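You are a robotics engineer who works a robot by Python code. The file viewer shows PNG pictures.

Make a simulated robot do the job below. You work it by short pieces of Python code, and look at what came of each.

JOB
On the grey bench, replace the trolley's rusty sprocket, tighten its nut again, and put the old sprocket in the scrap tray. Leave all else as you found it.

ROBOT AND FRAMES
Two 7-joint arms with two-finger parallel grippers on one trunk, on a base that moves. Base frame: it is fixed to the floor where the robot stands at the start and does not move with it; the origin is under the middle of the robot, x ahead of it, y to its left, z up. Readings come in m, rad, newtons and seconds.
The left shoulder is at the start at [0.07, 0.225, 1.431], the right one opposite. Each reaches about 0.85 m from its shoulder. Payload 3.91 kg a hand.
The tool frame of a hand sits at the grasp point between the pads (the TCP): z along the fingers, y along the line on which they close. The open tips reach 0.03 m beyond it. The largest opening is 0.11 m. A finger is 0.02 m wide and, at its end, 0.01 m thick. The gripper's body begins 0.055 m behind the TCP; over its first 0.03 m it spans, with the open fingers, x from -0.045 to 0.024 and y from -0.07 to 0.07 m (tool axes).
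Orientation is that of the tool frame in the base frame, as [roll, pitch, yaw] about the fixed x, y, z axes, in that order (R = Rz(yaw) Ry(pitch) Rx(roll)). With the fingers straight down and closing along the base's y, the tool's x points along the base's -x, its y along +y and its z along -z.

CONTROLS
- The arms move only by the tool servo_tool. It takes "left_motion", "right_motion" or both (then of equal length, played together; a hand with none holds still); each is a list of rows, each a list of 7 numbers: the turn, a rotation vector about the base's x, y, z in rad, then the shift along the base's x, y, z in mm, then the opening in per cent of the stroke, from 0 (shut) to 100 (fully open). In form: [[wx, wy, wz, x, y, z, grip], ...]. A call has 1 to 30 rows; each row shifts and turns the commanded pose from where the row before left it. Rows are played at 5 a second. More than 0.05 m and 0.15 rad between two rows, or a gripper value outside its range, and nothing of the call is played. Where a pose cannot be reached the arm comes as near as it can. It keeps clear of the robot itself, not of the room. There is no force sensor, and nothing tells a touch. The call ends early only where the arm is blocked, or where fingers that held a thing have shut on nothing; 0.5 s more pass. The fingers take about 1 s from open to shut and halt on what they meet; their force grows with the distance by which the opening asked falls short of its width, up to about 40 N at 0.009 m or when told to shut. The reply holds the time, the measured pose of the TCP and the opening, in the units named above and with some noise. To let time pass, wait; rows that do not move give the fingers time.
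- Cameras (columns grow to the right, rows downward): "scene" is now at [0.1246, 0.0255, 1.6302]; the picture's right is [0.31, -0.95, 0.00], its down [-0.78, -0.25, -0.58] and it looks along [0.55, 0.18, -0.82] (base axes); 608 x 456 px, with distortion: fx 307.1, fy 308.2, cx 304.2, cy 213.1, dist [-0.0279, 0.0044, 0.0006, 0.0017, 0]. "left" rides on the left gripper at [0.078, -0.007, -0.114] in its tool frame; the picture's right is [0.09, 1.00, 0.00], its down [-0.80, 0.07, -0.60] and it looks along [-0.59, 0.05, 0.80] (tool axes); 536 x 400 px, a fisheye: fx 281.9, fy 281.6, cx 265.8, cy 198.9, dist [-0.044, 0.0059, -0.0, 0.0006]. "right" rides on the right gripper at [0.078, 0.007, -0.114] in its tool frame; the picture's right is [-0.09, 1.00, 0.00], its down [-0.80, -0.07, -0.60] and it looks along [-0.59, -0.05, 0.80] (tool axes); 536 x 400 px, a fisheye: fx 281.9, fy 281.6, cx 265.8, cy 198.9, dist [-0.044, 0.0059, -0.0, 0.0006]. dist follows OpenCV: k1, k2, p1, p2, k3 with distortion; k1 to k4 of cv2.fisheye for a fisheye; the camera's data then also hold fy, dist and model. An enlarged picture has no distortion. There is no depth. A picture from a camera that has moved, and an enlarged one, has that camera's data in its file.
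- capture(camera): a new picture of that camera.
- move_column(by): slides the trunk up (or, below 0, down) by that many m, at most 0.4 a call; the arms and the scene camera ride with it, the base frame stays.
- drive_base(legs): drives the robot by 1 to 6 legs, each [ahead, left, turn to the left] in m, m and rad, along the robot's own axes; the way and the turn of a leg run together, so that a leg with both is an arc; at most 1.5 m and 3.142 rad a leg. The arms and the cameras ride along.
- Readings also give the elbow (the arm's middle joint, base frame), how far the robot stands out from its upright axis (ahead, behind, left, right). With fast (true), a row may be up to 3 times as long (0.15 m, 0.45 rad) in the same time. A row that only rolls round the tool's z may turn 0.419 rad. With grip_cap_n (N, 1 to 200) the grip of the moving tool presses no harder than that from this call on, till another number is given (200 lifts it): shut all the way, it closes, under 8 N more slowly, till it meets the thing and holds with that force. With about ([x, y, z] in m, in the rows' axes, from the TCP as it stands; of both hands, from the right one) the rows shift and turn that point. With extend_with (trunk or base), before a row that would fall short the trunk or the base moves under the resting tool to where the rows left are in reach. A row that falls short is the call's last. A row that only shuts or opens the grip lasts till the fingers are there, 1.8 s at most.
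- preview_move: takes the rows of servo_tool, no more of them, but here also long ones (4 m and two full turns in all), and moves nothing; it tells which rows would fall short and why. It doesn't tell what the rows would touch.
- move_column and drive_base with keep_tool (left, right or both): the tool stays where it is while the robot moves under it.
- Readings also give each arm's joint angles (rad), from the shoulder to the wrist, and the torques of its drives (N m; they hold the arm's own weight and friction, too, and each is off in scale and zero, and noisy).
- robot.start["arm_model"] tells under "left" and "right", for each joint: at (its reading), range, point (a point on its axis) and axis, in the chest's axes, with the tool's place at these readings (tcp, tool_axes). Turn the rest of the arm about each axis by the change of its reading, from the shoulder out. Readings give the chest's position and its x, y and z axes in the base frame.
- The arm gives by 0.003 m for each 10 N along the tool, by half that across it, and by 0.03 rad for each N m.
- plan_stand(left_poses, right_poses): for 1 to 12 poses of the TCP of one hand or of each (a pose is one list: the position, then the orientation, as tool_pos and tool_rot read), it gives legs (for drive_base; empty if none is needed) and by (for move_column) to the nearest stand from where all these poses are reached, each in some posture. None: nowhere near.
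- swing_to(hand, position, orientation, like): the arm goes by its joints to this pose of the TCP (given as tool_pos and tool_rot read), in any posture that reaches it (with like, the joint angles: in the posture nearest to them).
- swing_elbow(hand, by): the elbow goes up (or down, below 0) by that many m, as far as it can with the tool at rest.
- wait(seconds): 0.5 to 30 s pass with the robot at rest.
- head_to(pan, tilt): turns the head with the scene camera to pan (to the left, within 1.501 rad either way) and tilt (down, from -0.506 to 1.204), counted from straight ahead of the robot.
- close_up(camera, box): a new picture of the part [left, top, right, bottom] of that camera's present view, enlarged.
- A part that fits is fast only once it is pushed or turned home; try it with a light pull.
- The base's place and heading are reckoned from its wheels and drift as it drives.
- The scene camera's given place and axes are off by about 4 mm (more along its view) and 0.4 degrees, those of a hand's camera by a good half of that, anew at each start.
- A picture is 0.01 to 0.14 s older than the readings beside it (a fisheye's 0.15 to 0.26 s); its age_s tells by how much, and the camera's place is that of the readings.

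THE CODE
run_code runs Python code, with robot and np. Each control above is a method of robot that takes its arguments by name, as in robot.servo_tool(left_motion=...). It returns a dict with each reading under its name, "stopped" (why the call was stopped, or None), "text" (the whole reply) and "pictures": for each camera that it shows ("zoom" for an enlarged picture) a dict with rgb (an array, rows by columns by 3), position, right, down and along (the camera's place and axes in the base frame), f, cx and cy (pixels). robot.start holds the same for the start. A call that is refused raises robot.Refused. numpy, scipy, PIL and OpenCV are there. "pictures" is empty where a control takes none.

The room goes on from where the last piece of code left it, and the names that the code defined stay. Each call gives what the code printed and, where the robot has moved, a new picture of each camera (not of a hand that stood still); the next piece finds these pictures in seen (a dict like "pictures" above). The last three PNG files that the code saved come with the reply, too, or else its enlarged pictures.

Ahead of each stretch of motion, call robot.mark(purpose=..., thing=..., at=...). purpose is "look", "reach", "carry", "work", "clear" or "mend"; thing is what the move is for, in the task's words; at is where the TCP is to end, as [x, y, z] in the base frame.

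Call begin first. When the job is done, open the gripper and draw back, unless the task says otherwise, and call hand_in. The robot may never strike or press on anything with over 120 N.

Request:
begin()

```text
The code runs in /workdir/runs/start0.
time_s: 0.0
left_tool_pos: [0.3596, 0.3732, 1.1546]
left_tool_rot: [-3.14, -0.001, 3.141]
left_gripper_width: 0.1099
left_joint angles: [-0.344, 1.915, 0.127, 2.159, -1.196, 0.138, 2.267]
left_joint torques: [8.5, 10.58, 6.78, -0.99, -0.04, 0.0, 0.12]
left_elbow: [0.1242, 0.5065, 1.5194]
right_tool_pos: [0.443, -0.0103, 1.056]
right_tool_rot: [-3.139, -0.002, -3.141]
right_gripper_width: 0.11
right_joint angles: [0.18, -0.106, -0.504, 1.719, -0.016, -1.925, 0.529]
right_joint torques: [9.73, -5.34, -0.04, 9.01, -0.02, 0.09, -0.08]
right_elbow: [0.141, -0.1826, 1.1416]
trunk travel left (down, up): [-0.926, 0.014]
robot x, y, heading: [0.0006, -0.0045, 0.003]
stands out: [0.494, 0.265, 0.588, 0.283]
chest position: [0.0036, 0.0038, 1.4308]
chest axes: [[1.0, 0.0, -0.003], [0.0, 1.0, -0.0019], [0.003, 0.0019, 1.0]]
head pan, tilt: [0.311, 0.953]
at 0 s; pictures: scene, right, left
```

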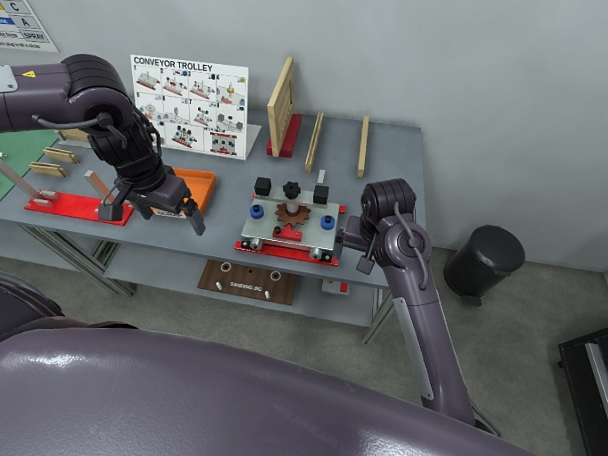

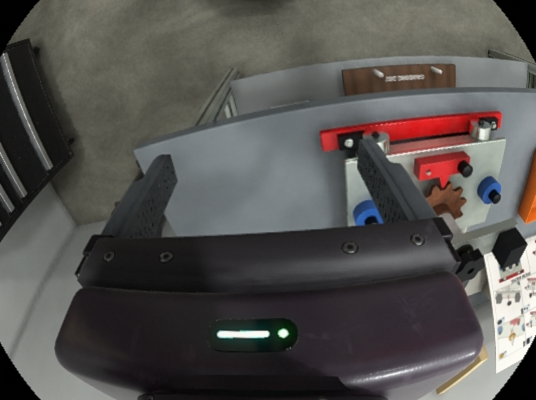

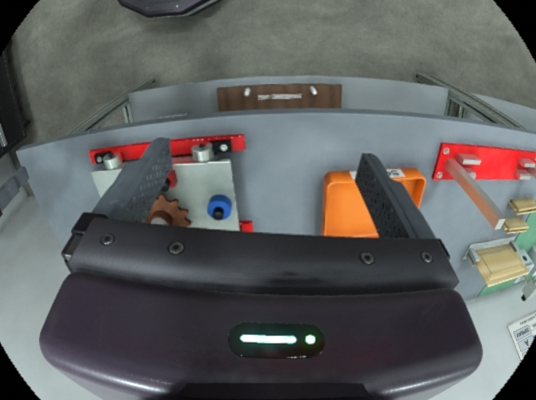

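```python
from PIL import Image
def cu(cam, box, name):
    r = robot.close_up(camera=cam, box=box)
    p = r['pictures']['zoom']
    Image.fromarray(p['rgb']).save(name)
    return p
z1=cu('scene',[228,165,358,275],'a.png')
z2=cu('scene',[125,50,255,165],'b.png')
z3=cu('scene',[0,110,230,250],'c.png')
print({k:(v if k!='rgb' else v.shape) for k,v in z1.items()})
print(robot.start.keys())
print(robot.start['arm_model'])
```

```text
{'position': array([0.1246, 0.0255, 1.6302]), 'right': array([ 3.054e-01, -9.522e-01,  9.000e-04]), 'down': array([-0.7782, -0.2501, -0.576 ]), 'along': array([ 0.5487,  0.1752, -0.8174]), 'f': 1269.1, 'cx': 350.8, 'cy': 198.6, 'age_s': 0.026, 'rgb': (454, 608, 3)}
dict_keys(['stopped', 'text', 'time_s', 'left_tool_pos', 'left_tool_rot', 'left_gripper_width', 'left_joint angles', 'left_joint torques', 'left_elbow', 'right_tool_pos', 'right_tool_rot', 'right_gripper_width', 'right_joint angles', 'right_joint torques', 'right_elbow', 'trunk travel left (down, up)', 'robot x, y, heading', 'stands out', 'chest position', 'chest axes', 'head pan, tilt', 'pictures', 'arm_model'])
{'left': {'at': [-0.34453, 1.9141, 0.12654, 2.15915, -1.19607, 0.13823, 2.26718], 'range': [[-1.15192, 2.96706], [-0.40143, 2.56563], [-2.56563, 2.56563], [0.03491, 2.51327], [-1.46608, 1.46608], [-2.00713, 2.00713], [-3.00197, 3.00197]], 'point': [[0.0657, 0.1522, 0.0007], [0.0657, 0.2222, 0.0008], [0.0758, 0.3069, 0.0295], [0.119, 0.5037, 0.0921], [0.3449, 0.3601, -0.0077], [0.3519, 0.3682, -0.0819], [0.3522, 0.3683, -0.1369]], 'axis': [[0.0, -1.0, -0.0019], [0.9422, 0.0007, -0.3349], [-0.1128, -0.941, -0.319], [-0.1939, 0.3357, -0.9218], [-0.6347, -0.7594, -0.1431], [-0.7671, 0.6415, -0.0021], [-0.0051, -0.0028, 1.0]], 'slides': [False, False, False, False, False, False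, False], 'tcp': [0.3529, 0.3687, -0.2719], 'tool_axes': [[-1.0, 0.0001, -0.0051], [0.0001, 1.0, 0.0028], [0.0051, 0.0028, -1.0]]}, 'right': {'at': [0.18047, -0.10699, -0.50457, 1.71863, -0.01518, -1.9258, 0.52901], 'range': [[-1.15192, 2.96706], [-0.40143, 2.56563], [-2.56563, 2.56563], [0.03491, 2.51327], [-1.46608, 1.46608], [-2.00713, 2.00713], [-3.00197, 3.00197]], 'point': [[0.0657, -0.1578, 0.0001], [0.0657, -0.2278, 0.0], [0.082, -0.218, -0.088], [0.1371, -0.1856, -0.289], [0.3756, -0.0512, -0.2072], [0.4362, -0.0158, -0.1807], [0.4365, -0.0156, -0.2357]], 'axis': [[0.0, -1.0, -0.0019], [-0.9832, 0.0003, -0.1824], [0.1814, 0.1086, -0.9774], [0.4923, -0.8704, -0.0053], [0.3048, 0.1781, -0.9356], [0.5047, -0.8633, 0.0], [0.0051, 0.0029, -1.0]], 'slides': [False, False, False, False, False, False, False], 'tcp': [0.4371, -0.0152, -0.3707], 'tool_axes': [[-1.0, 0.0, -0.0051], [0.0, 1.0, 0.0029], [0.0051, 0.0029, -1.0]]}}
at 0 s; pictures: a.png, b.png, c.png
```

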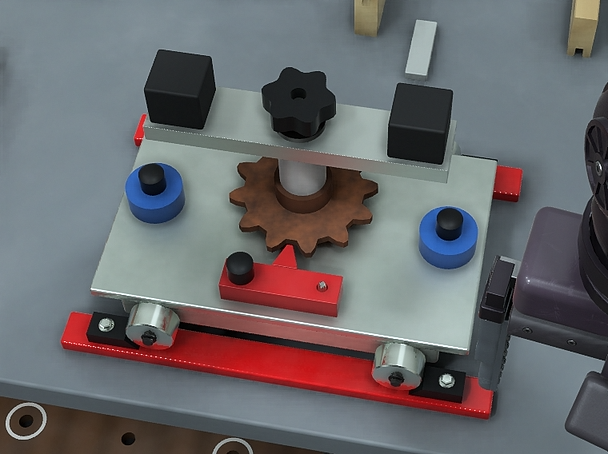

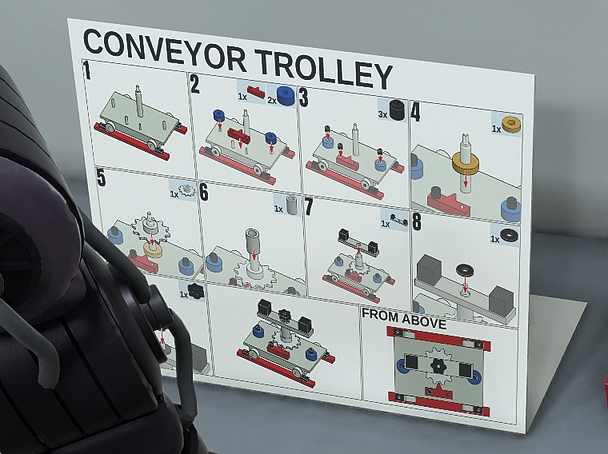

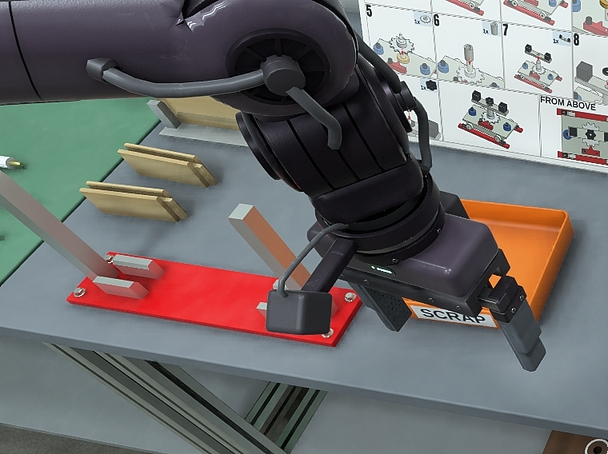

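```python
z1=cu('scene',[138,60,198,105],'a.png')
z2=cu('scene',[190,68,255,117],'b.png')
z3=cu('scene',[160,105,240,165],'c.png')
```

```text
at 0 s; pictures: a.png, b.png, c.png
```

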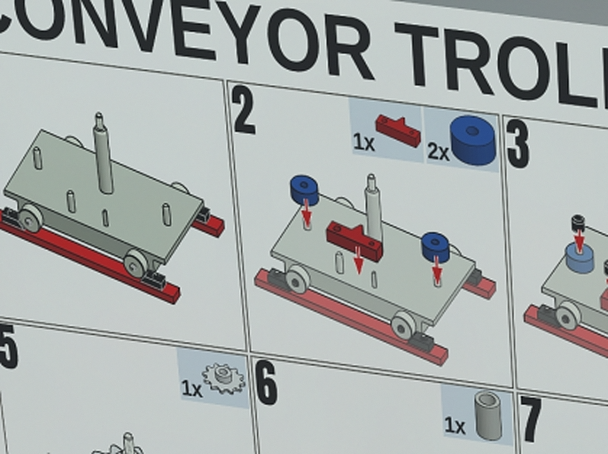

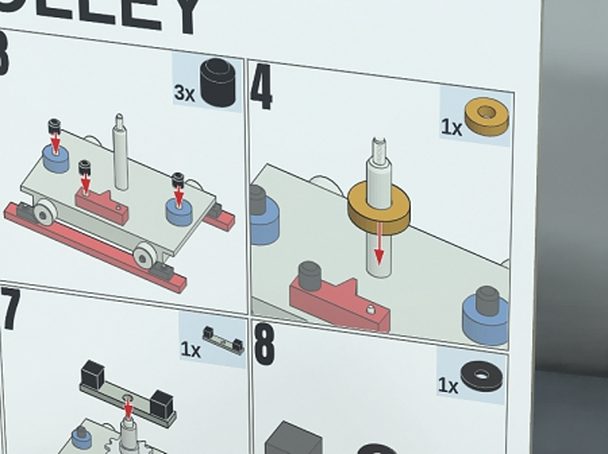

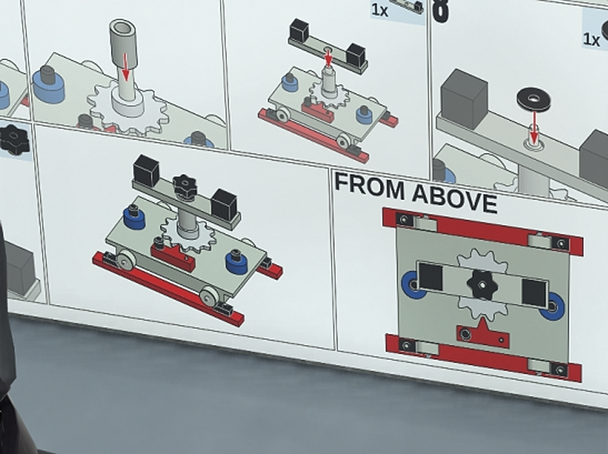

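```python
z1=cu('scene',[138,88,198,133],'a.png')
z2=cu('scene',[185,92,245,137],'b.png')
z3=cu('scene',[253,172,333,232],'c.png')
```

```text
at 0 s; pictures: a.png, b.png, c.png
```

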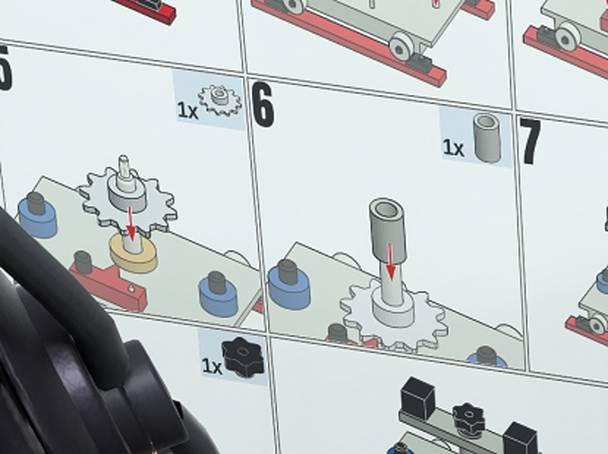

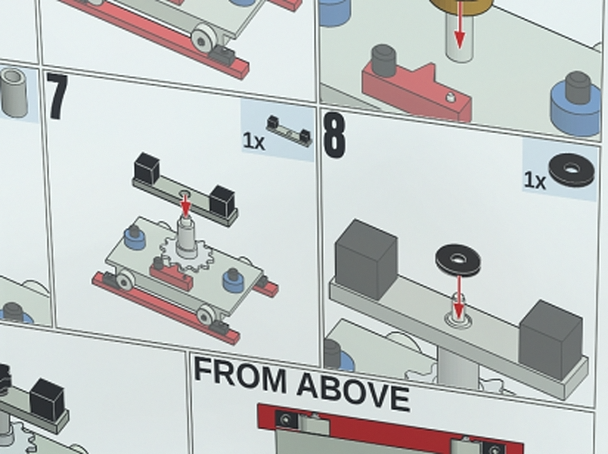

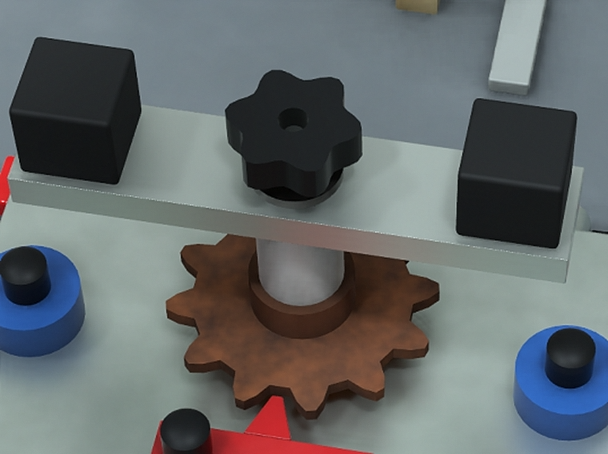

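```python
z1=cu('scene',[190,240,370,330],'a.png')
z2=cu('left',[300,120,536,300],'b.png')
z3=cu('scene',[250,50,440,200],'c.png')
```

```text
at 0 s; pictures: a.png, b.png, c.png
```

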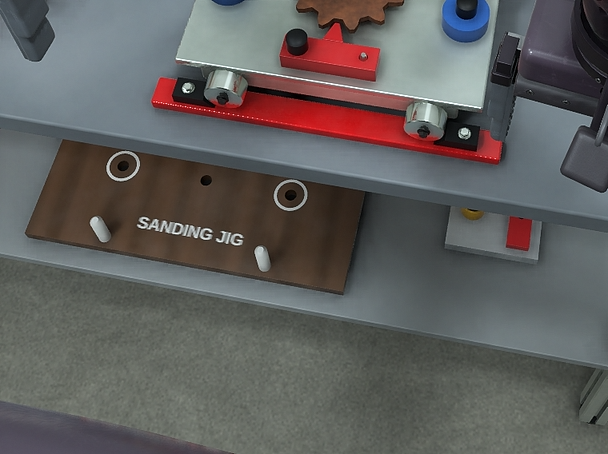

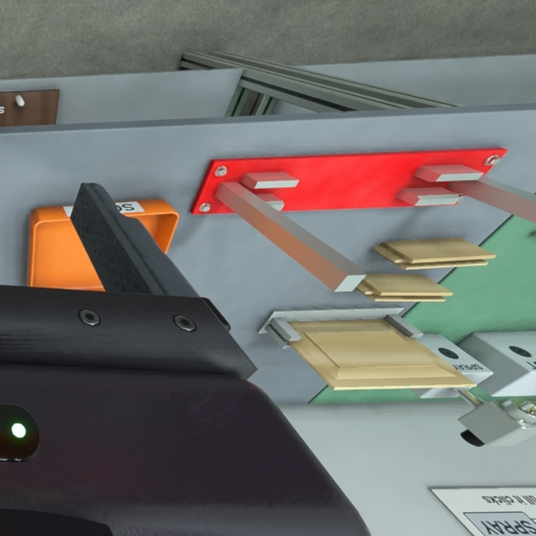

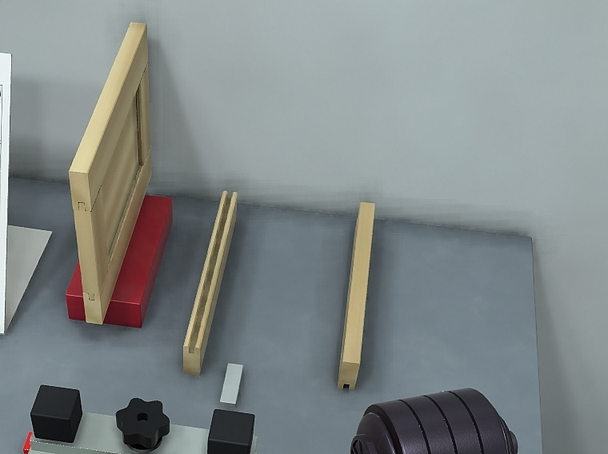

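```python
z1=cu('scene',[330,170,450,290],'a.png')
z2=cu('scene',[60,110,230,240],'b.png')
z3=cu('right',[0,100,300,330],'c.png')
```

```text
at 0 s; pictures: a.png, b.png, c.png
```

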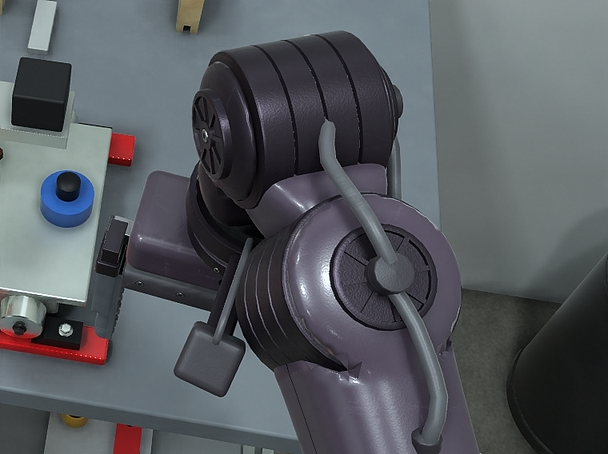

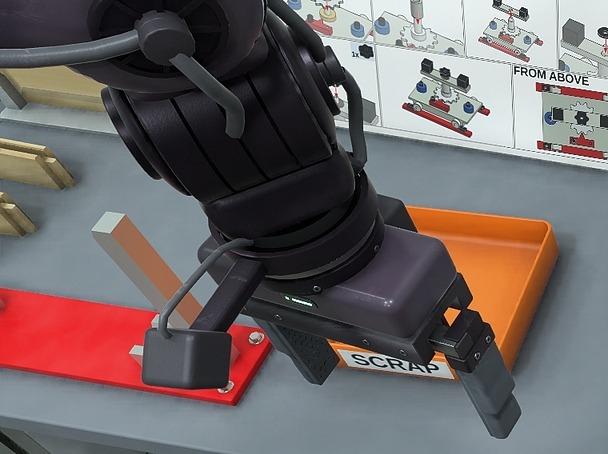

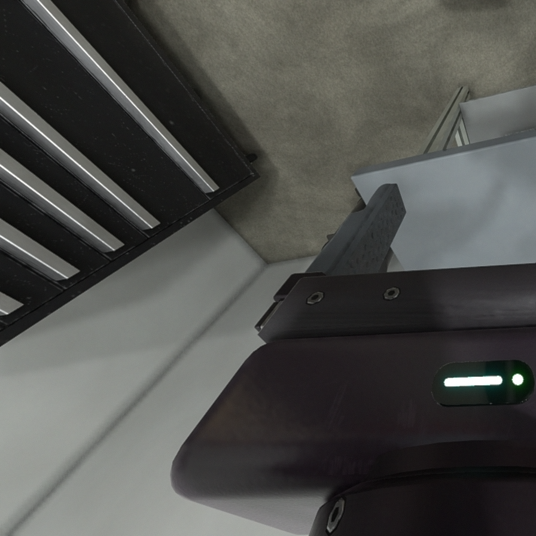

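```python
S0=robot.start['pictures']
robot.mark(purpose='look', thing='new sprocket', at=[0.443,-0.01,1.056])
r=robot.head_to(pan=1.05, tilt=0.65)
print(r['text'])
p=robot.capture(camera='scene')['pictures']['scene']; Image.fromarray(p['rgb']).save('a.png'); PL=p
print({k:(v if k!='rgb' else v.shape) for k,v in p.items()})
```

```text
time_s: 1.5
left_tool_pos: [0.3594, 0.3732, 1.1544]
left_tool_rot: [-3.14, -0.001, 3.141]
left_gripper_width: 0.1099
left_joint angles: [-0.344, 1.915, 0.126, 2.159, -1.196, 0.14, 2.265]
left_joint torques: [9.45, 10.35, 6.64, -1.39, -0.11, 0.03, 0.04]
left_elbow: [0.1242, 0.5065, 1.5194]
right_tool_pos: [0.4428, -0.0101, 1.0557]
right_tool_rot: [-3.139, -0.002, -3.141]
right_gripper_width: 0.11
right_joint angles: [0.182, -0.106, -0.506, 1.717, -0.016, -1.927, 0.531]
right_joint torques: [9.79, -5.47, -0.01, 8.9, 0.0, 0.06, -0.08]
right_elbow: [0.141, -0.1826, 1.1416]
trunk travel left (down, up): [-0.926, 0.014]
robot x, y, heading: [0.0006, -0.0045, 0.003]
stands out: [0.494, 0.265, 0.588, 0.283]
chest position: [0.0036, 0.0038, 1.4307]
chest axes: [[1.0, 0.0, -0.003], [0.0, 1.0, -0.0019], [0.003, 0.0019, 1.0]]
head pan, tilt: [1.051, 0.649]
{'position': array([0.0985, 0.0794, 1.6549]), 'right': array([ 0.8682, -0.4963, -0.0016]), 'down': array([-0.3022, -0.526 , -0.795 ]), 'along': array([ 0.3936,  0.6907, -0.6067]), 'f': 307.1, 'cx': 304.2, 'cy': 213.1, 'fy': 308.2, 'dist': array([-0.0279,  0.0044,  0.0006,  0.0017,  0.    ]), 'model': 'radial', 'age_s': 0.046, 'rgb': (456, 608, 3)}
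at 1 s; pictures: scene, a.png
```

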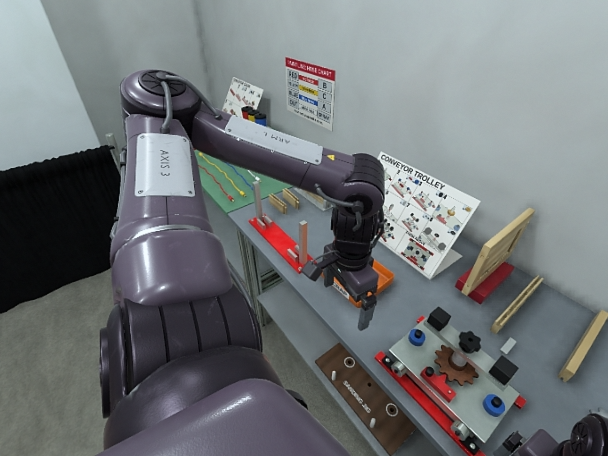

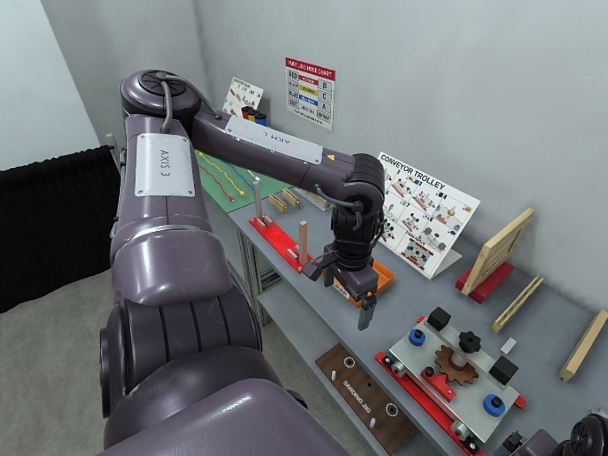

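```python
ZL1=cu('scene',[400,295,530,425],'b.png')
ZL2=cu('scene',[270,170,420,320],'c.png')
r=robot.head_to(pan=-0.45, tilt=0.85)
p=robot.capture(camera='scene')['pictures']['scene']; PR=p
print({k:(v if k!='rgb' else v.shape) for k,v in p.items()})
```

```text
{'position': array([ 0.126 , -0.0311,  1.638 ]), 'right': array([-0.4338, -0.901 ,  0.003 ]), 'down': array([-0.6799,  0.3251, -0.6573]), 'along': array([ 0.5912, -0.2872, -0.7536]), 'f': 307.1, 'cx': 304.2, 'cy': 213.1, 'fy': 308.2, 'dist': array([-0.0279,  0.0044,  0.0006,  0.0017,  0.    ]), 'model': 'radial', 'age_s': 0.041, 'rgb': (456, 608, 3)}
at 3 s; pictures: scene, b.png, c.png
```

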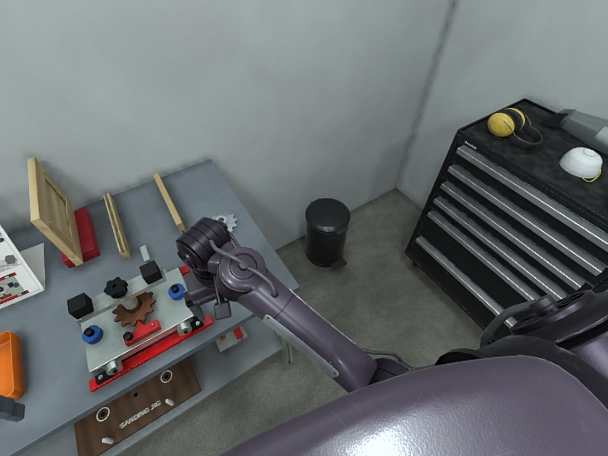

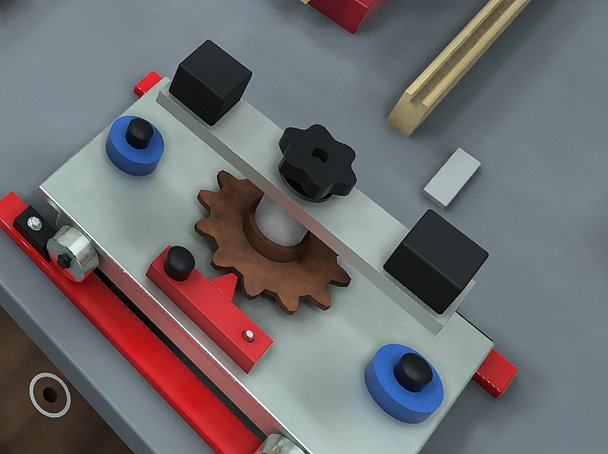

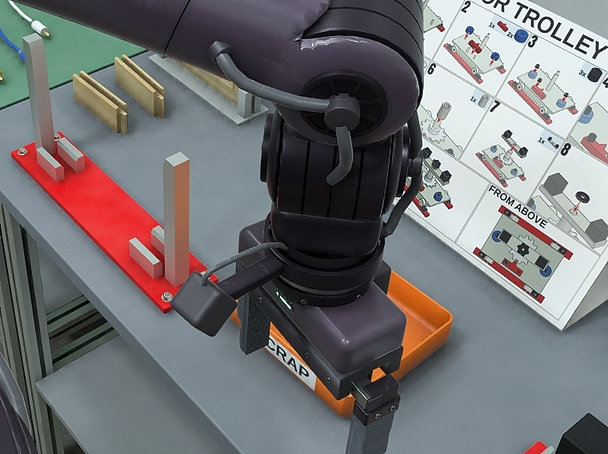

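```python
ZR1=cu('scene',[60,250,220,395],'a.png')
ZR2=cu('scene',[190,190,270,250],'b.png')
ZR3=cu('scene',[65,255,175,340],'c.png')
```

```text
at 3 s; pictures: a.png, b.png, c.png
```

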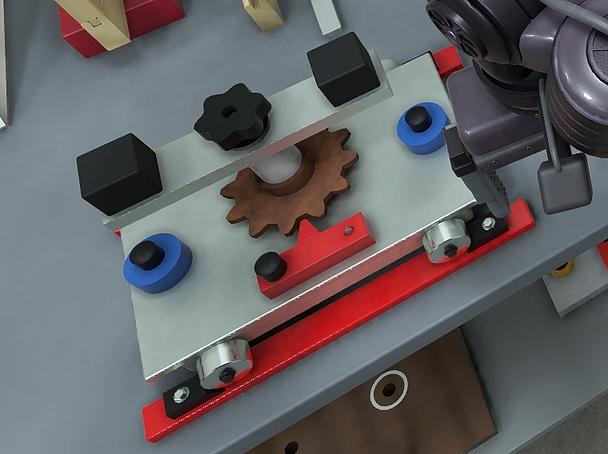

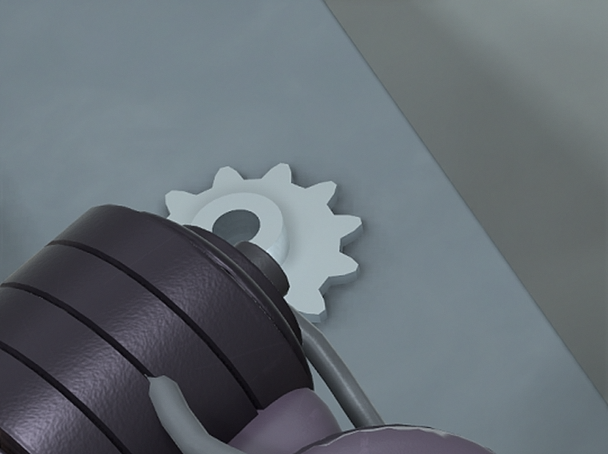

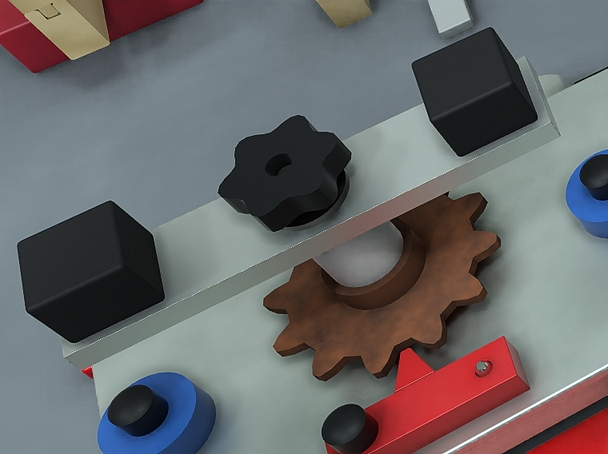

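```python
import cv2
from scipy.spatial.transform import Rotation as Rot
from scipy.optimize import least_squares
def ray(p,u,v):
    K=np.array([[p['f'],0,p['cx']],[0,p.get('fy',p['f']),p['cy']],[0,0,1.]])
    pt=np.array([[[u,v]]],float)
    if 'dist' in p and p.get('dist') is not None:
        if p['model']=='radial': x,y=cv2.undistortPoints(pt,K,np.array(p['dist'],float))[0,0]
        else: x,y=cv2.fisheye.undistortPoints(pt,K,np.array(p['dist'],float))[0,0]
    else: x,y=(u-p['cx'])/p['f'],(v-p['cy'])/p['f']
    d=x*np.array(p['right'])+y*np.array(p['down'])+np.array(p['along'])
    return np.array(p['position'],float), d/np.linalg.norm(d)
def proj(p,X):
    X=np.atleast_2d(np.array(X,float))
    M=np.array([p['right'],p['down'],p['along']],float)
    c=(X-np.array(p['position']))@M.T
    K=np.array([[p['f'],0,p['cx']],[0,p.get('fy',p['f']),p['cy']],[0,0,1.]])
    if 'dist' in p and p.get('dist') is not None:
        if p['model']=='radial': uv=cv2.projectPoints(c,np.zeros(3),np.zeros(3),K,np.array(p['dist'],float))[0][:,0]
        else: uv=cv2.fisheye.projectPoints(c[None],np.zeros(3),np.zeros(3),K,np.array(p['dist'],float))[0][0]
    else: uv=c[:,:2]/c[:,2:]*p['f']+[p['cx'],p['cy']]
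    return uv
def onz(p,u,v,z):
    o,d=ray(p,u,v); return o+d*(z-o[2])/d[2]
def tri(obs):
    A=np.zeros((3,3));b=np.zeros(3);rs=[]
    for p,u,v in obs:
        o,d=ray(p,u,v);M=np.eye(3)-np.outer(d,d);A+=M;b+=M@o;rs.append((o,M))
    X=np.linalg.solve(A,b)
    return X,[round(float(np.linalg.norm(M@(X-o)))*1000,1) for o,M in rs]
np.set_printoptions(precision=4,suppress=True)
robot.mark(purpose='look', thing='trolley', at=[0.443,-0.01,1.056])
r=robot.head_to(pan=0.25, tilt=0.95)
P1=robot.capture(camera='scene')['pictures']['scene']
ZS=cu('scene',[208,165,338,275],'a.png')
ZRr=cu('right',[310,90,536,300],'b.png')
ZLl=cu('left',[70,110,270,260],'c.png')
for z in (ZS,ZRr,ZLl): print({k:(v if k!='rgb' else v.shape) for k,v in z.items()})
```

```text
{'position': array([0.126 , 0.0213, 1.6305]), 'right': array([ 0.2477, -0.9688,  0.0011]), 'down': array([-0.7898, -0.2026, -0.579 ]), 'along': array([ 0.5611,  0.1426, -0.8153]), 'f': 1267.0, 'cx': 433.7, 'cy': 198.7, 'age_s': 0.04, 'rgb': (454, 608, 3)}
{'position': array([ 0.3668, -0.0041,  1.1711]), 'right': array([ 0.089 ,  0.996 , -0.0022]), 'down': array([ 0.8018, -0.0703,  0.5935]), 'along': array([ 0.5909, -0.0545, -0.8048]), 'f': 340.7, 'cx': -54.2, 'cy': 278.1, 'age_s': 0.198, 'rgb': (536, 536, 3)}
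{'position': array([0.2816, 0.367 , 1.2688]), 'right': array([-0.0896,  0.9959, -0.0021]), 'down': array([0.8008, 0.0733, 0.5945]), 'along': array([ 0.5922,  0.0516, -0.8041]), 'f': 582.6, 'cx': 526.9, 'cy': 307.5, 'age_s': 0.223, 'rgb': (536, 536, 3)}
at 5 s; pictures: scene, a.png, b.png, c.png
```

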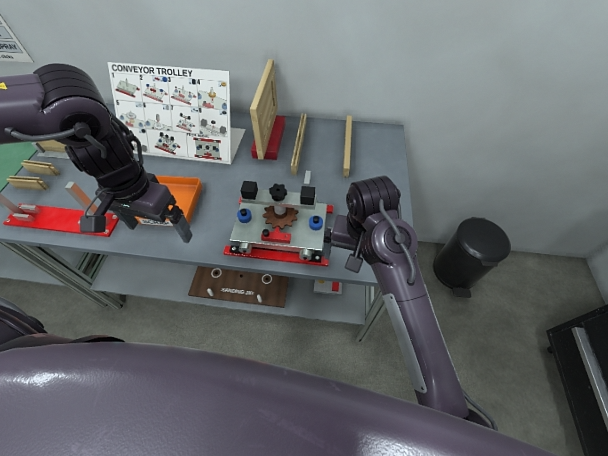

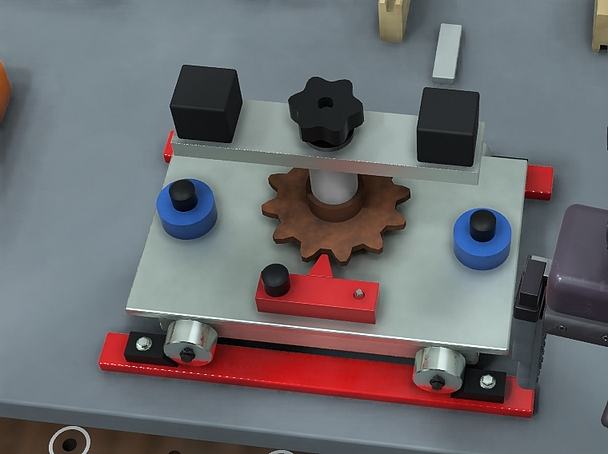

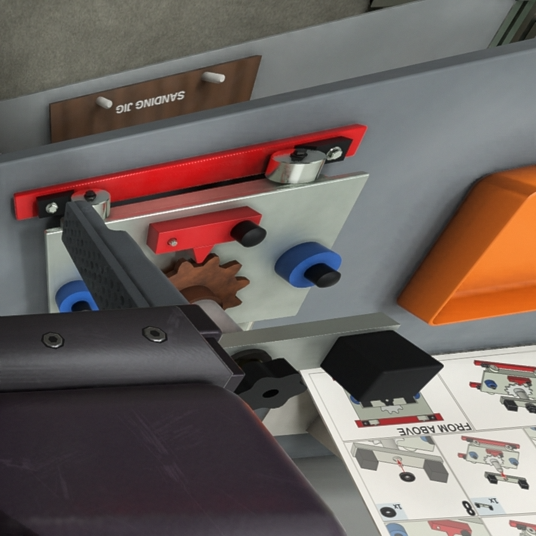

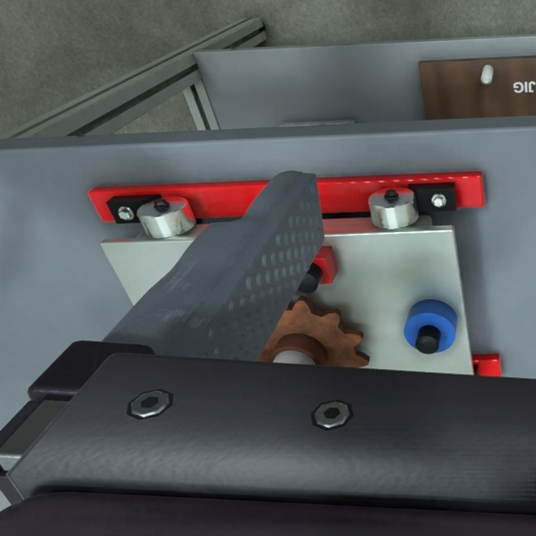

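```python
pts={
'boltL':[(ZS,144,343),(ZRr,335,154),(ZLl,438,201),(ZL1,35,223),(ZR1,181,394)],
'boltR':[(ZS,488,381),(ZRr,52,208),(ZLl,125,213),(ZR1,488,223)],
'plateNL':[(ZS,126,308),(ZRr,369,174),(ZLl,454,229),(ZL1,39,187),(ZR1,145,378)],
'plateNR':[(ZS,507,349),(ZRr,46,231),(ZLl,101,243)],
'capL':[(ZS,182,189),(ZRr,329,279),(ZLl,427,344)],
'nut':[(ZS,326,102),(ZRr,271,393),(ZL1,320,154),(ZR1,228,111)],
'pin':[(ZS,359,292),(ZRr,173,243)],
'railNL':[(ZS,99,364),(ZRr,366,126),(ZLl,482,175)],
'barNLtop':[(ZS,171,142),(ZRr,400,324)],
}
for k,o in pts.items(): print(k,*tri(o))
print('bench edge', onz(ZS,0,402,0.82), onz(ZS,600,443,0.82))
```

```text
boltL [0.4826 0.3165 0.8723] [1.7, 2.2, 1.6, 2.3, 3.1]
boltR [0.5123 0.0818 0.8729] [0.1, 1.0, 0.2, 1.2]
plateNL [0.4942 0.3301 0.8935] [1.9, 2.4, 2.5, 1.7, 3.5]
plateNR [0.5254 0.0732 0.8958] [0.9, 1.4, 0.5]
capL [0.5746 0.3149 0.9282] [2.0, 1.4, 1.3]
nut [0.6024 0.2131 1.0191] [1.2, 0.8, 3.2, 2.5]
pin [0.5306 0.1743 0.9202] [0.3, 0.3]
railNL [0.4665 0.3472 0.8563] [2.6, 1.7, 2.1]
barNLtop [0.5671 0.3062 0.9923] [0.4, 0.4]
bench edge [0.4378 0.4153 0.82  ] [0.5119 0.0006 0.82  ]
at 5 s; pictures: none, as the robot has not moved
```

```python
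ZS2=cu('scene',[232,170,327,241],'a.png')
ZRr2=cu('right',[420,200,536,300],'b.png')
ZRr3=cu('right',[400,130,510,235],'c.png')
for n in 'abc':
    im=Image.open(n+'.png'); im.resize((im.width*2,im.height*2),Image.BICUBIC).save(n+'.png')
```

```text
at 5 s; pictures: a.png, b.png, c.png
```

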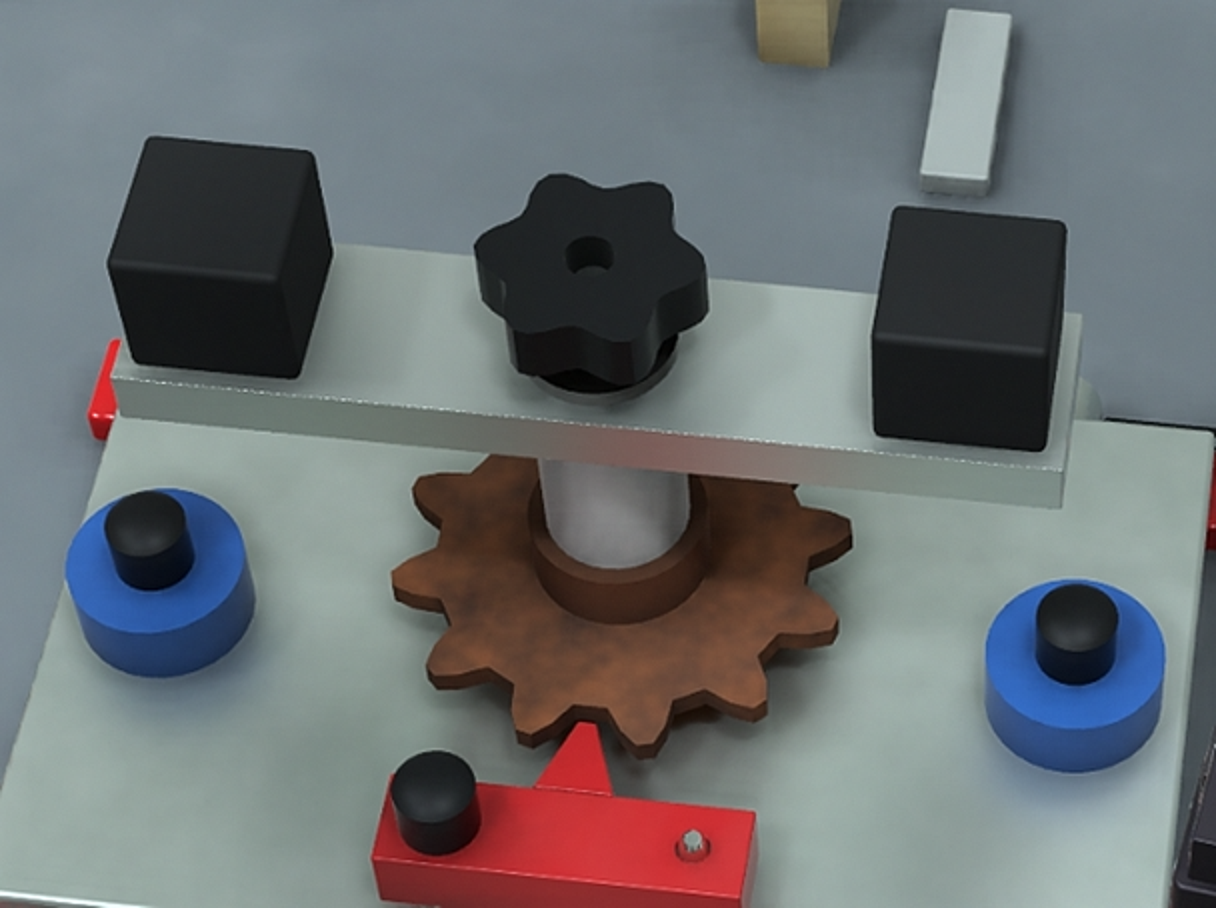

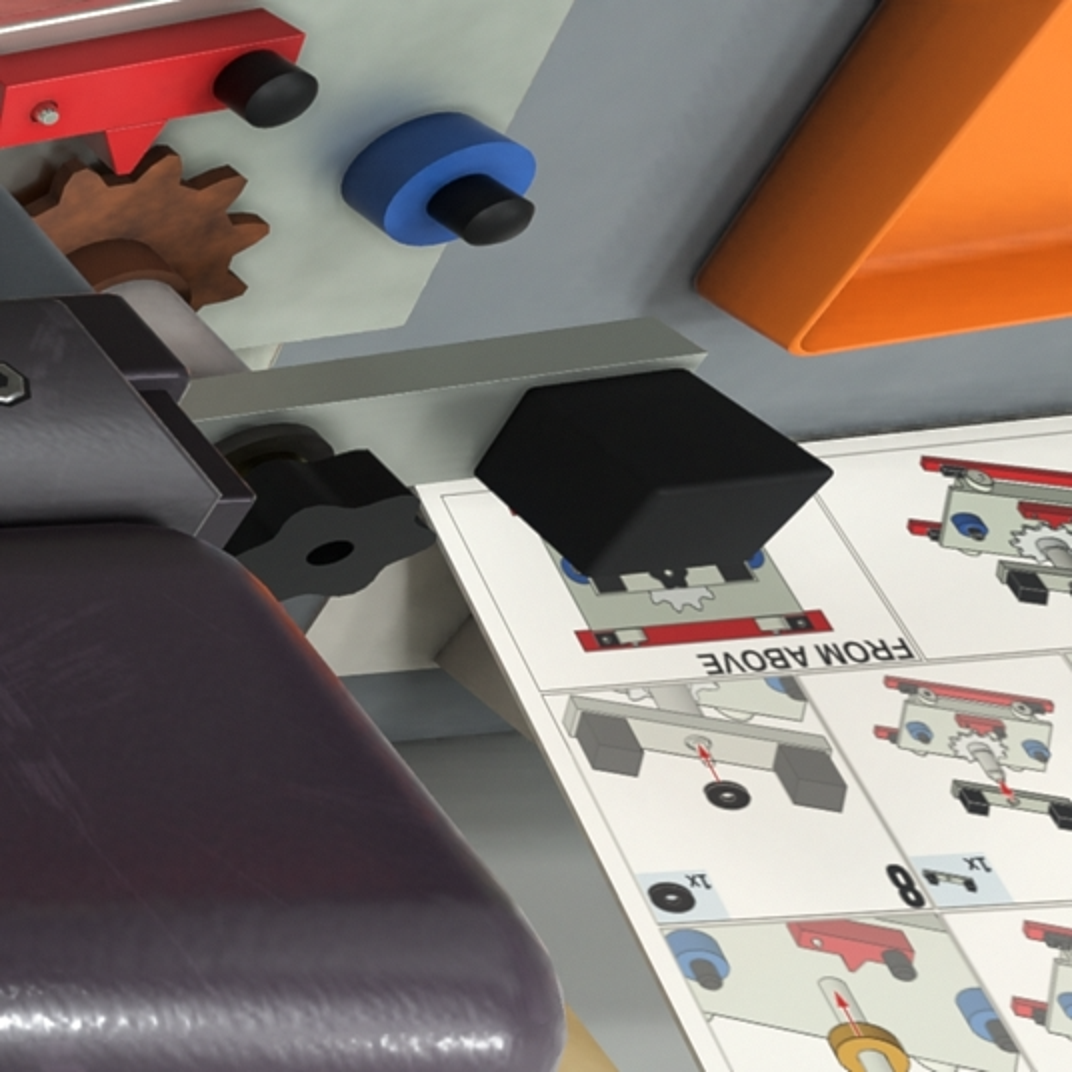

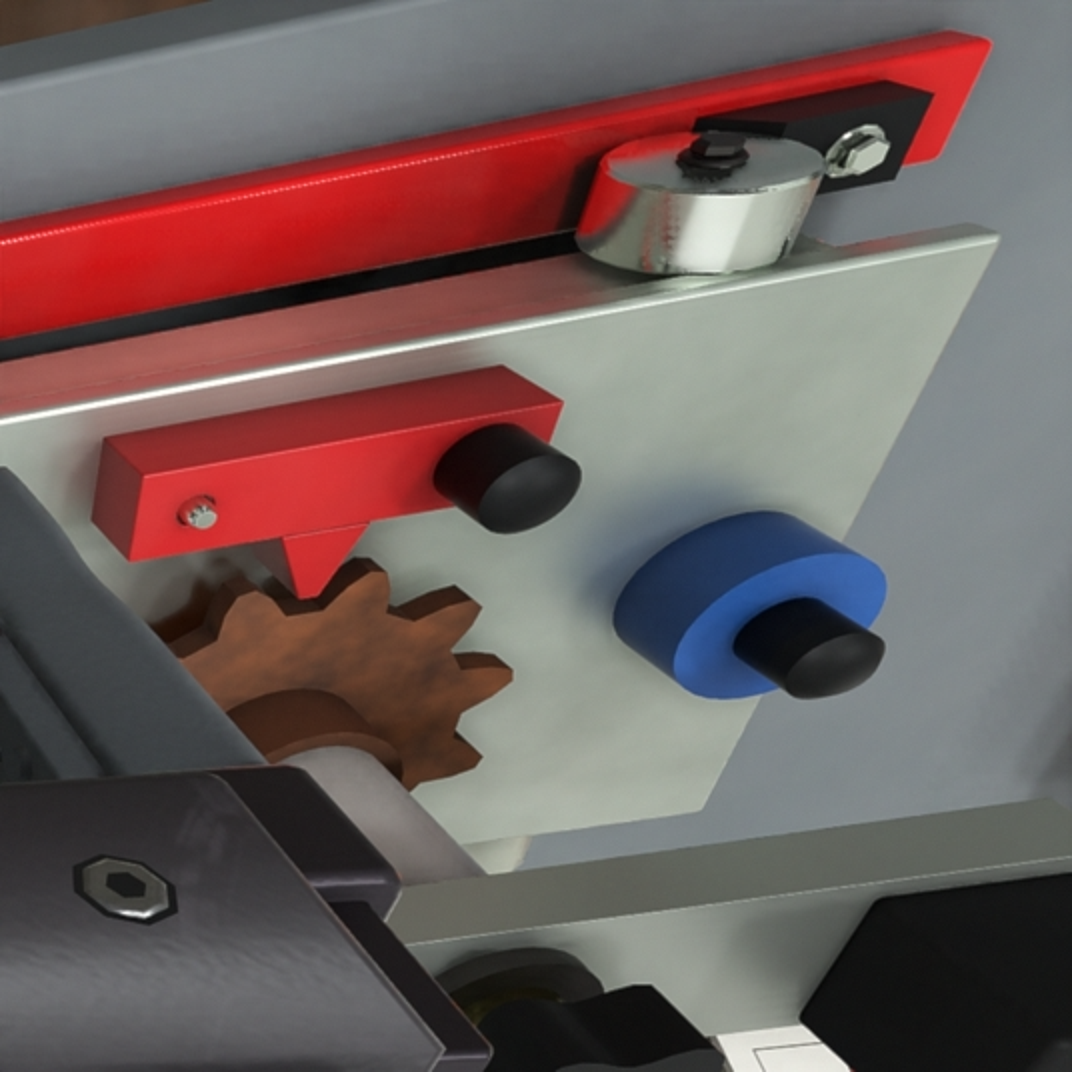

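```python
def h(p,u,v,s=2): return (p,(u+0.5)/s-0.5,(v+0.5)/s-0.5)
pts2={
'nut':[h(ZS2,589,252),h(ZRr2,331,553)],
'barNLtop':[h(ZS2,110,376),h(ZRr2,707,353)],
'barNLbot':[h(ZS2,119,416),h(ZRr2,650,316)],
'blockLtopNL':[h(ZS2,107,262),h(ZRr2,834,470)],
'blockLtopNR':[h(ZS2,279,276),h(ZRr2,654,488)],
'pawlNLtop':[h(ZS2,372,858),h(ZRr3,563,401)],
'pawlNLbot':[h(ZS2,380,899),h(ZRr3,502,365)],
'pawlNRtop':[h(ZS2,743,896),h(ZRr3,145,475)],
'pawlFRtop':[h(ZS2,756,812),h(ZRr3,131,561)],
'pawltip':[h(ZS2,587,723),h(ZRr3,309,597)],
'pin':[h(ZS2,693,838),h(ZRr3,203,518)],
't1':[h(ZS2,525,735),h(ZRr3,377,572)],
't2':[h(ZS2,430,673),h(ZRr3,478,603)],
't3':[h(ZS2,392,580),h(ZRr3,512,673)],
't4':[h(ZS2,416,484),h(ZRr3,479,762)],
}
for k,o in pts2.items(): print(k,*tri(o))
def oz(p,u,v,z,s=2): return onz(*h(p,u,v,s),z)
lob=[oz(ZS2,u,v,1.019) for u,v in [(556,174),(660,185),(707,267),(628,340),(515,326),(474,245)]]
c=np.mean(lob,0);print(c)
for l in lob: print(l, np.linalg.norm(l-c), np.degrees(np.arctan2(*(l-c)[[1,0]])))
print('bar',[oz(ZS2,u,v,0.992) for u,v in [(110,376),(1064,469),(1082,314)]])
print('blockR',[oz(ZS2,u,v,1.027) for u,v in [(872,336),(1052,354),(1068,221),(892,205)]])
print('blockL',[oz(ZS2,u,v,1.027) for u,v in [(107,262),(279,276),(314,150),(148,134)]])
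# top-down rectification at the bench height
def rect(p,z,xr,yr,res=0.001):
    xs=np.arange(xr[1],xr[0],-res); ys=np.arange(yr[1],yr[0],-res)
    Y,X=np.meshgrid(ys,xs)
    uv=proj(p,np.c_[X.ravel(),Y.ravel(),np.full(X.size,z)]).astype(np.float32).reshape(X.shape+(2,))
    return cv2.remap(p['rgb'],uv[...,0],uv[...,1],cv2.INTER_CUBIC)
def grid(im,xr,yr,res,step):
    im=im.copy()
    for x in np.arange(np.ceil(xr[0]/step)*step,xr[1],step):
        r=int(round((xr[1]-x)/res)); 
        if r<im.shape[0]: im[r,::4]=(255,255,0); cv2.putText(im,'%.3g'%x,(2,r-2),0,0.4,(255,255,0))
    for y in np.arange(np.ceil(yr[0]/step)*step,yr[1],step):
        c=int(round((yr[1]-y)/res)); 
        if c<im.shape[1]: im[::4,c]=(255,255,0); cv2.putText(im,'%.3g'%round(y,4),(c+2,12),0,0.4,(255,255,0))
    return im
ZB=robot.close_up(camera='scene',box=[110,80,440,310])['pictures']['zoom']
xr,yr=(0.35,1.1),(-0.3,0.8)
Image.fromarray(grid(rect(ZB,0.845,xr,yr),xr,yr,0.001,0.1)).save('a.png')
```

```text
nut [0.601  0.2118 1.0208] [0.4, 0.4]
barNLtop [0.5674 0.3067 0.9921] [0.6, 0.6]
barNLbot [0.5678 0.3073 0.9779] [0.7, 0.7]
blockLtopNL [0.5715 0.303  1.025 ] [0.5, 0.5]
blockLtopNR [0.5767 0.2689 1.0242] [0.0, 0.0]
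pawlNLtop [0.5111 0.2395 0.9176] [0.3, 0.3]
pawlNLbot [0.5113 0.2399 0.9001] [0.3, 0.3]
pawlNRtop [0.5205 0.1608 0.9189] [0.1, 0.1]
pawlFRtop [0.5415 0.1638 0.9187] [0.2, 0.2]
pawltip [0.5547 0.2054 0.9181] [0.4, 0.4]
pin [0.5308 0.1746 0.9205] [0.1, 0.1]
t1 [0.5486 0.2173 0.9184] [0.7, 0.7]
t2 [0.5588 0.2422 0.9185] [0.8, 0.8]
t3 [0.58   0.2583 0.9182] [0.5, 0.5]
t4 [0.6061 0.2614 0.919 ] [0.6, 0.6]
[0.6012 0.212  1.019 ]
[0.6202 0.2252 1.019 ] 0.023097763514573294 34.765313561575255
[0.6226 0.2037 1.019 ] 0.02300418173122312 -21.277380991701374
[0.6042 0.1883 1.019 ] 0.0239123681376933 -82.88609519694077
[0.5822 0.1983 1.019 ] 0.02343607435584194 -144.07218120325342
[0.58   0.2211 1.019 ] 0.023038124204479284 156.74153154520135
[0.598  0.2356 1.019 ] 0.02377981023068015 97.80352016988641
bar [array([0.5668, 0.3068, 0.992 ]), array([0.5924, 0.1108, 0.992 ]), array([0.6325, 0.1164, 0.992 ])]
blockR [array([0.5891, 0.1498, 1.027 ]), array([0.5935, 0.1146, 1.027 ]), array([0.6274, 0.1193, 1.027 ]), array([0.6227, 0.1545, 1.027 ])]
blockL [array([0.5695, 0.3022, 1.027 ]), array([0.5746, 0.2678, 1.027 ]), array([0.6076, 0.2721, 1.027 ]), array([0.6033, 0.3064, 1.027 ])]
at 5 s; pictures: a.png
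```

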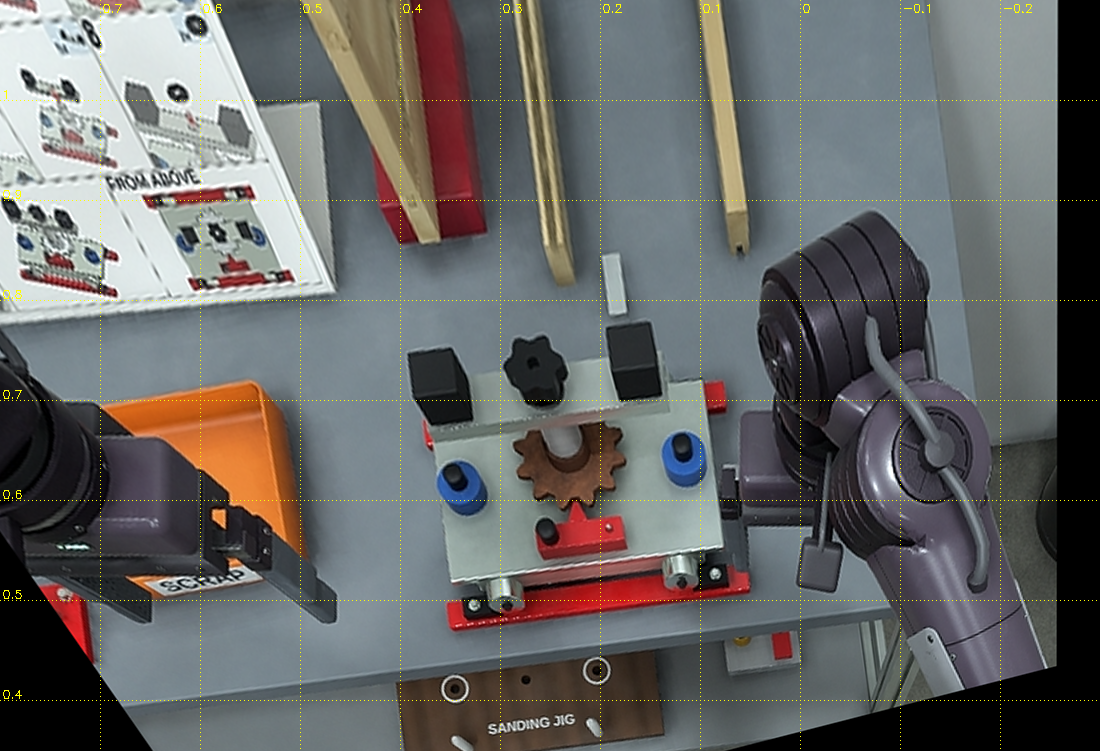

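```python
print('new spr', onz(ZR2,236,226,0.867))
print('base front', [onz(S0['left'],u,v,z) for (u,v) in [(150,17),(185,14),(220,0),(118,2)] for z in (0.1,0.3)])
print('post', tri([(S0['scene'],89,173),(ZL2,177,159),(S0['left'],500,223)]))
AM=robot.start['arm_model']
def fk(hand,q,full=False):
    m=AM[hand]; R=np.eye(3); t=np.zeros(3); P=[];A=[]
    for i in range(7):
        a=np.array(m['axis'][i]);a=a/np.linalg.norm(a);p=np.array(m['point'][i])
        P.append(R@p+t);A.append(R@a)
        Ri=Rot.from_rotvec(a*(q[i]-m['at'][i])).as_matrix()
        t=R@(p-Ri@p)+t; R=R@Ri
    tcp=R@np.array(m['tcp'])+t; T=R@np.array(m['tool_axes']).T
    return (tcp,T,P,A) if full else (tcp,T)
def Rdown(a): # fingers down, a = turn about base z from the start pose (camera on the robot's side)
    return Rot.from_euler('xyz',[np.pi,0,np.pi+a])
def pose(p,a): 
    return list(map(float,p))+[np.pi,0.0,float((np.pi+a+np.pi)%(2*np.pi)-np.pi)]
d=np.radians
L=[pose([0.601,0.212,1.035],d(-23)),pose([0.601,0.212,0.95],d(7)),pose([0.601,0.212,1.12],d(7)),pose([0.58,0.58,0.89],d(7)),pose([0.52,0.42,0.88],d(7))]
Rr=[pose([0.601,0.212,1.01],d(97)),pose([0.601,0.212,0.95],d(30)),pose([0.601,0.212,1.1],d(30)),pose([0.73,-0.08,0.885],d(7)),pose([0.56,-0.07,0.88],d(97))]
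print(robot.plan_stand(left_poses=L,right_poses=Rr))
```

```text
new spr [ 0.8223 -0.0661  0.867 ]
base front [array([ 0.2517, -0.1195,  0.1   ]), array([ 0.2568, -0.0362,  0.3   ]), array([0.2508, 0.0363, 0.1   ]), array([0.2561, 0.0929, 0.3   ]), array([0.1919, 0.1769, 0.1   ]), array([0.2073, 0.2094, 0.3   ]), array([ 0.1572, -0.2801,  0.1   ]), array([ 0.1785, -0.1694,  0.3   ])]
post (array([0.4605, 0.7235, 1.0513]), [5.4, 2.6, 6.3])
{'stopped': None, 'text': 'legs: [[0.15, 0.225, 0.0]]\nby: -0.3', 'legs': [[0.15, 0.225, 0.0]], 'by': -0.3, 'pictures': {}}
at 5 s; pictures: scene
```

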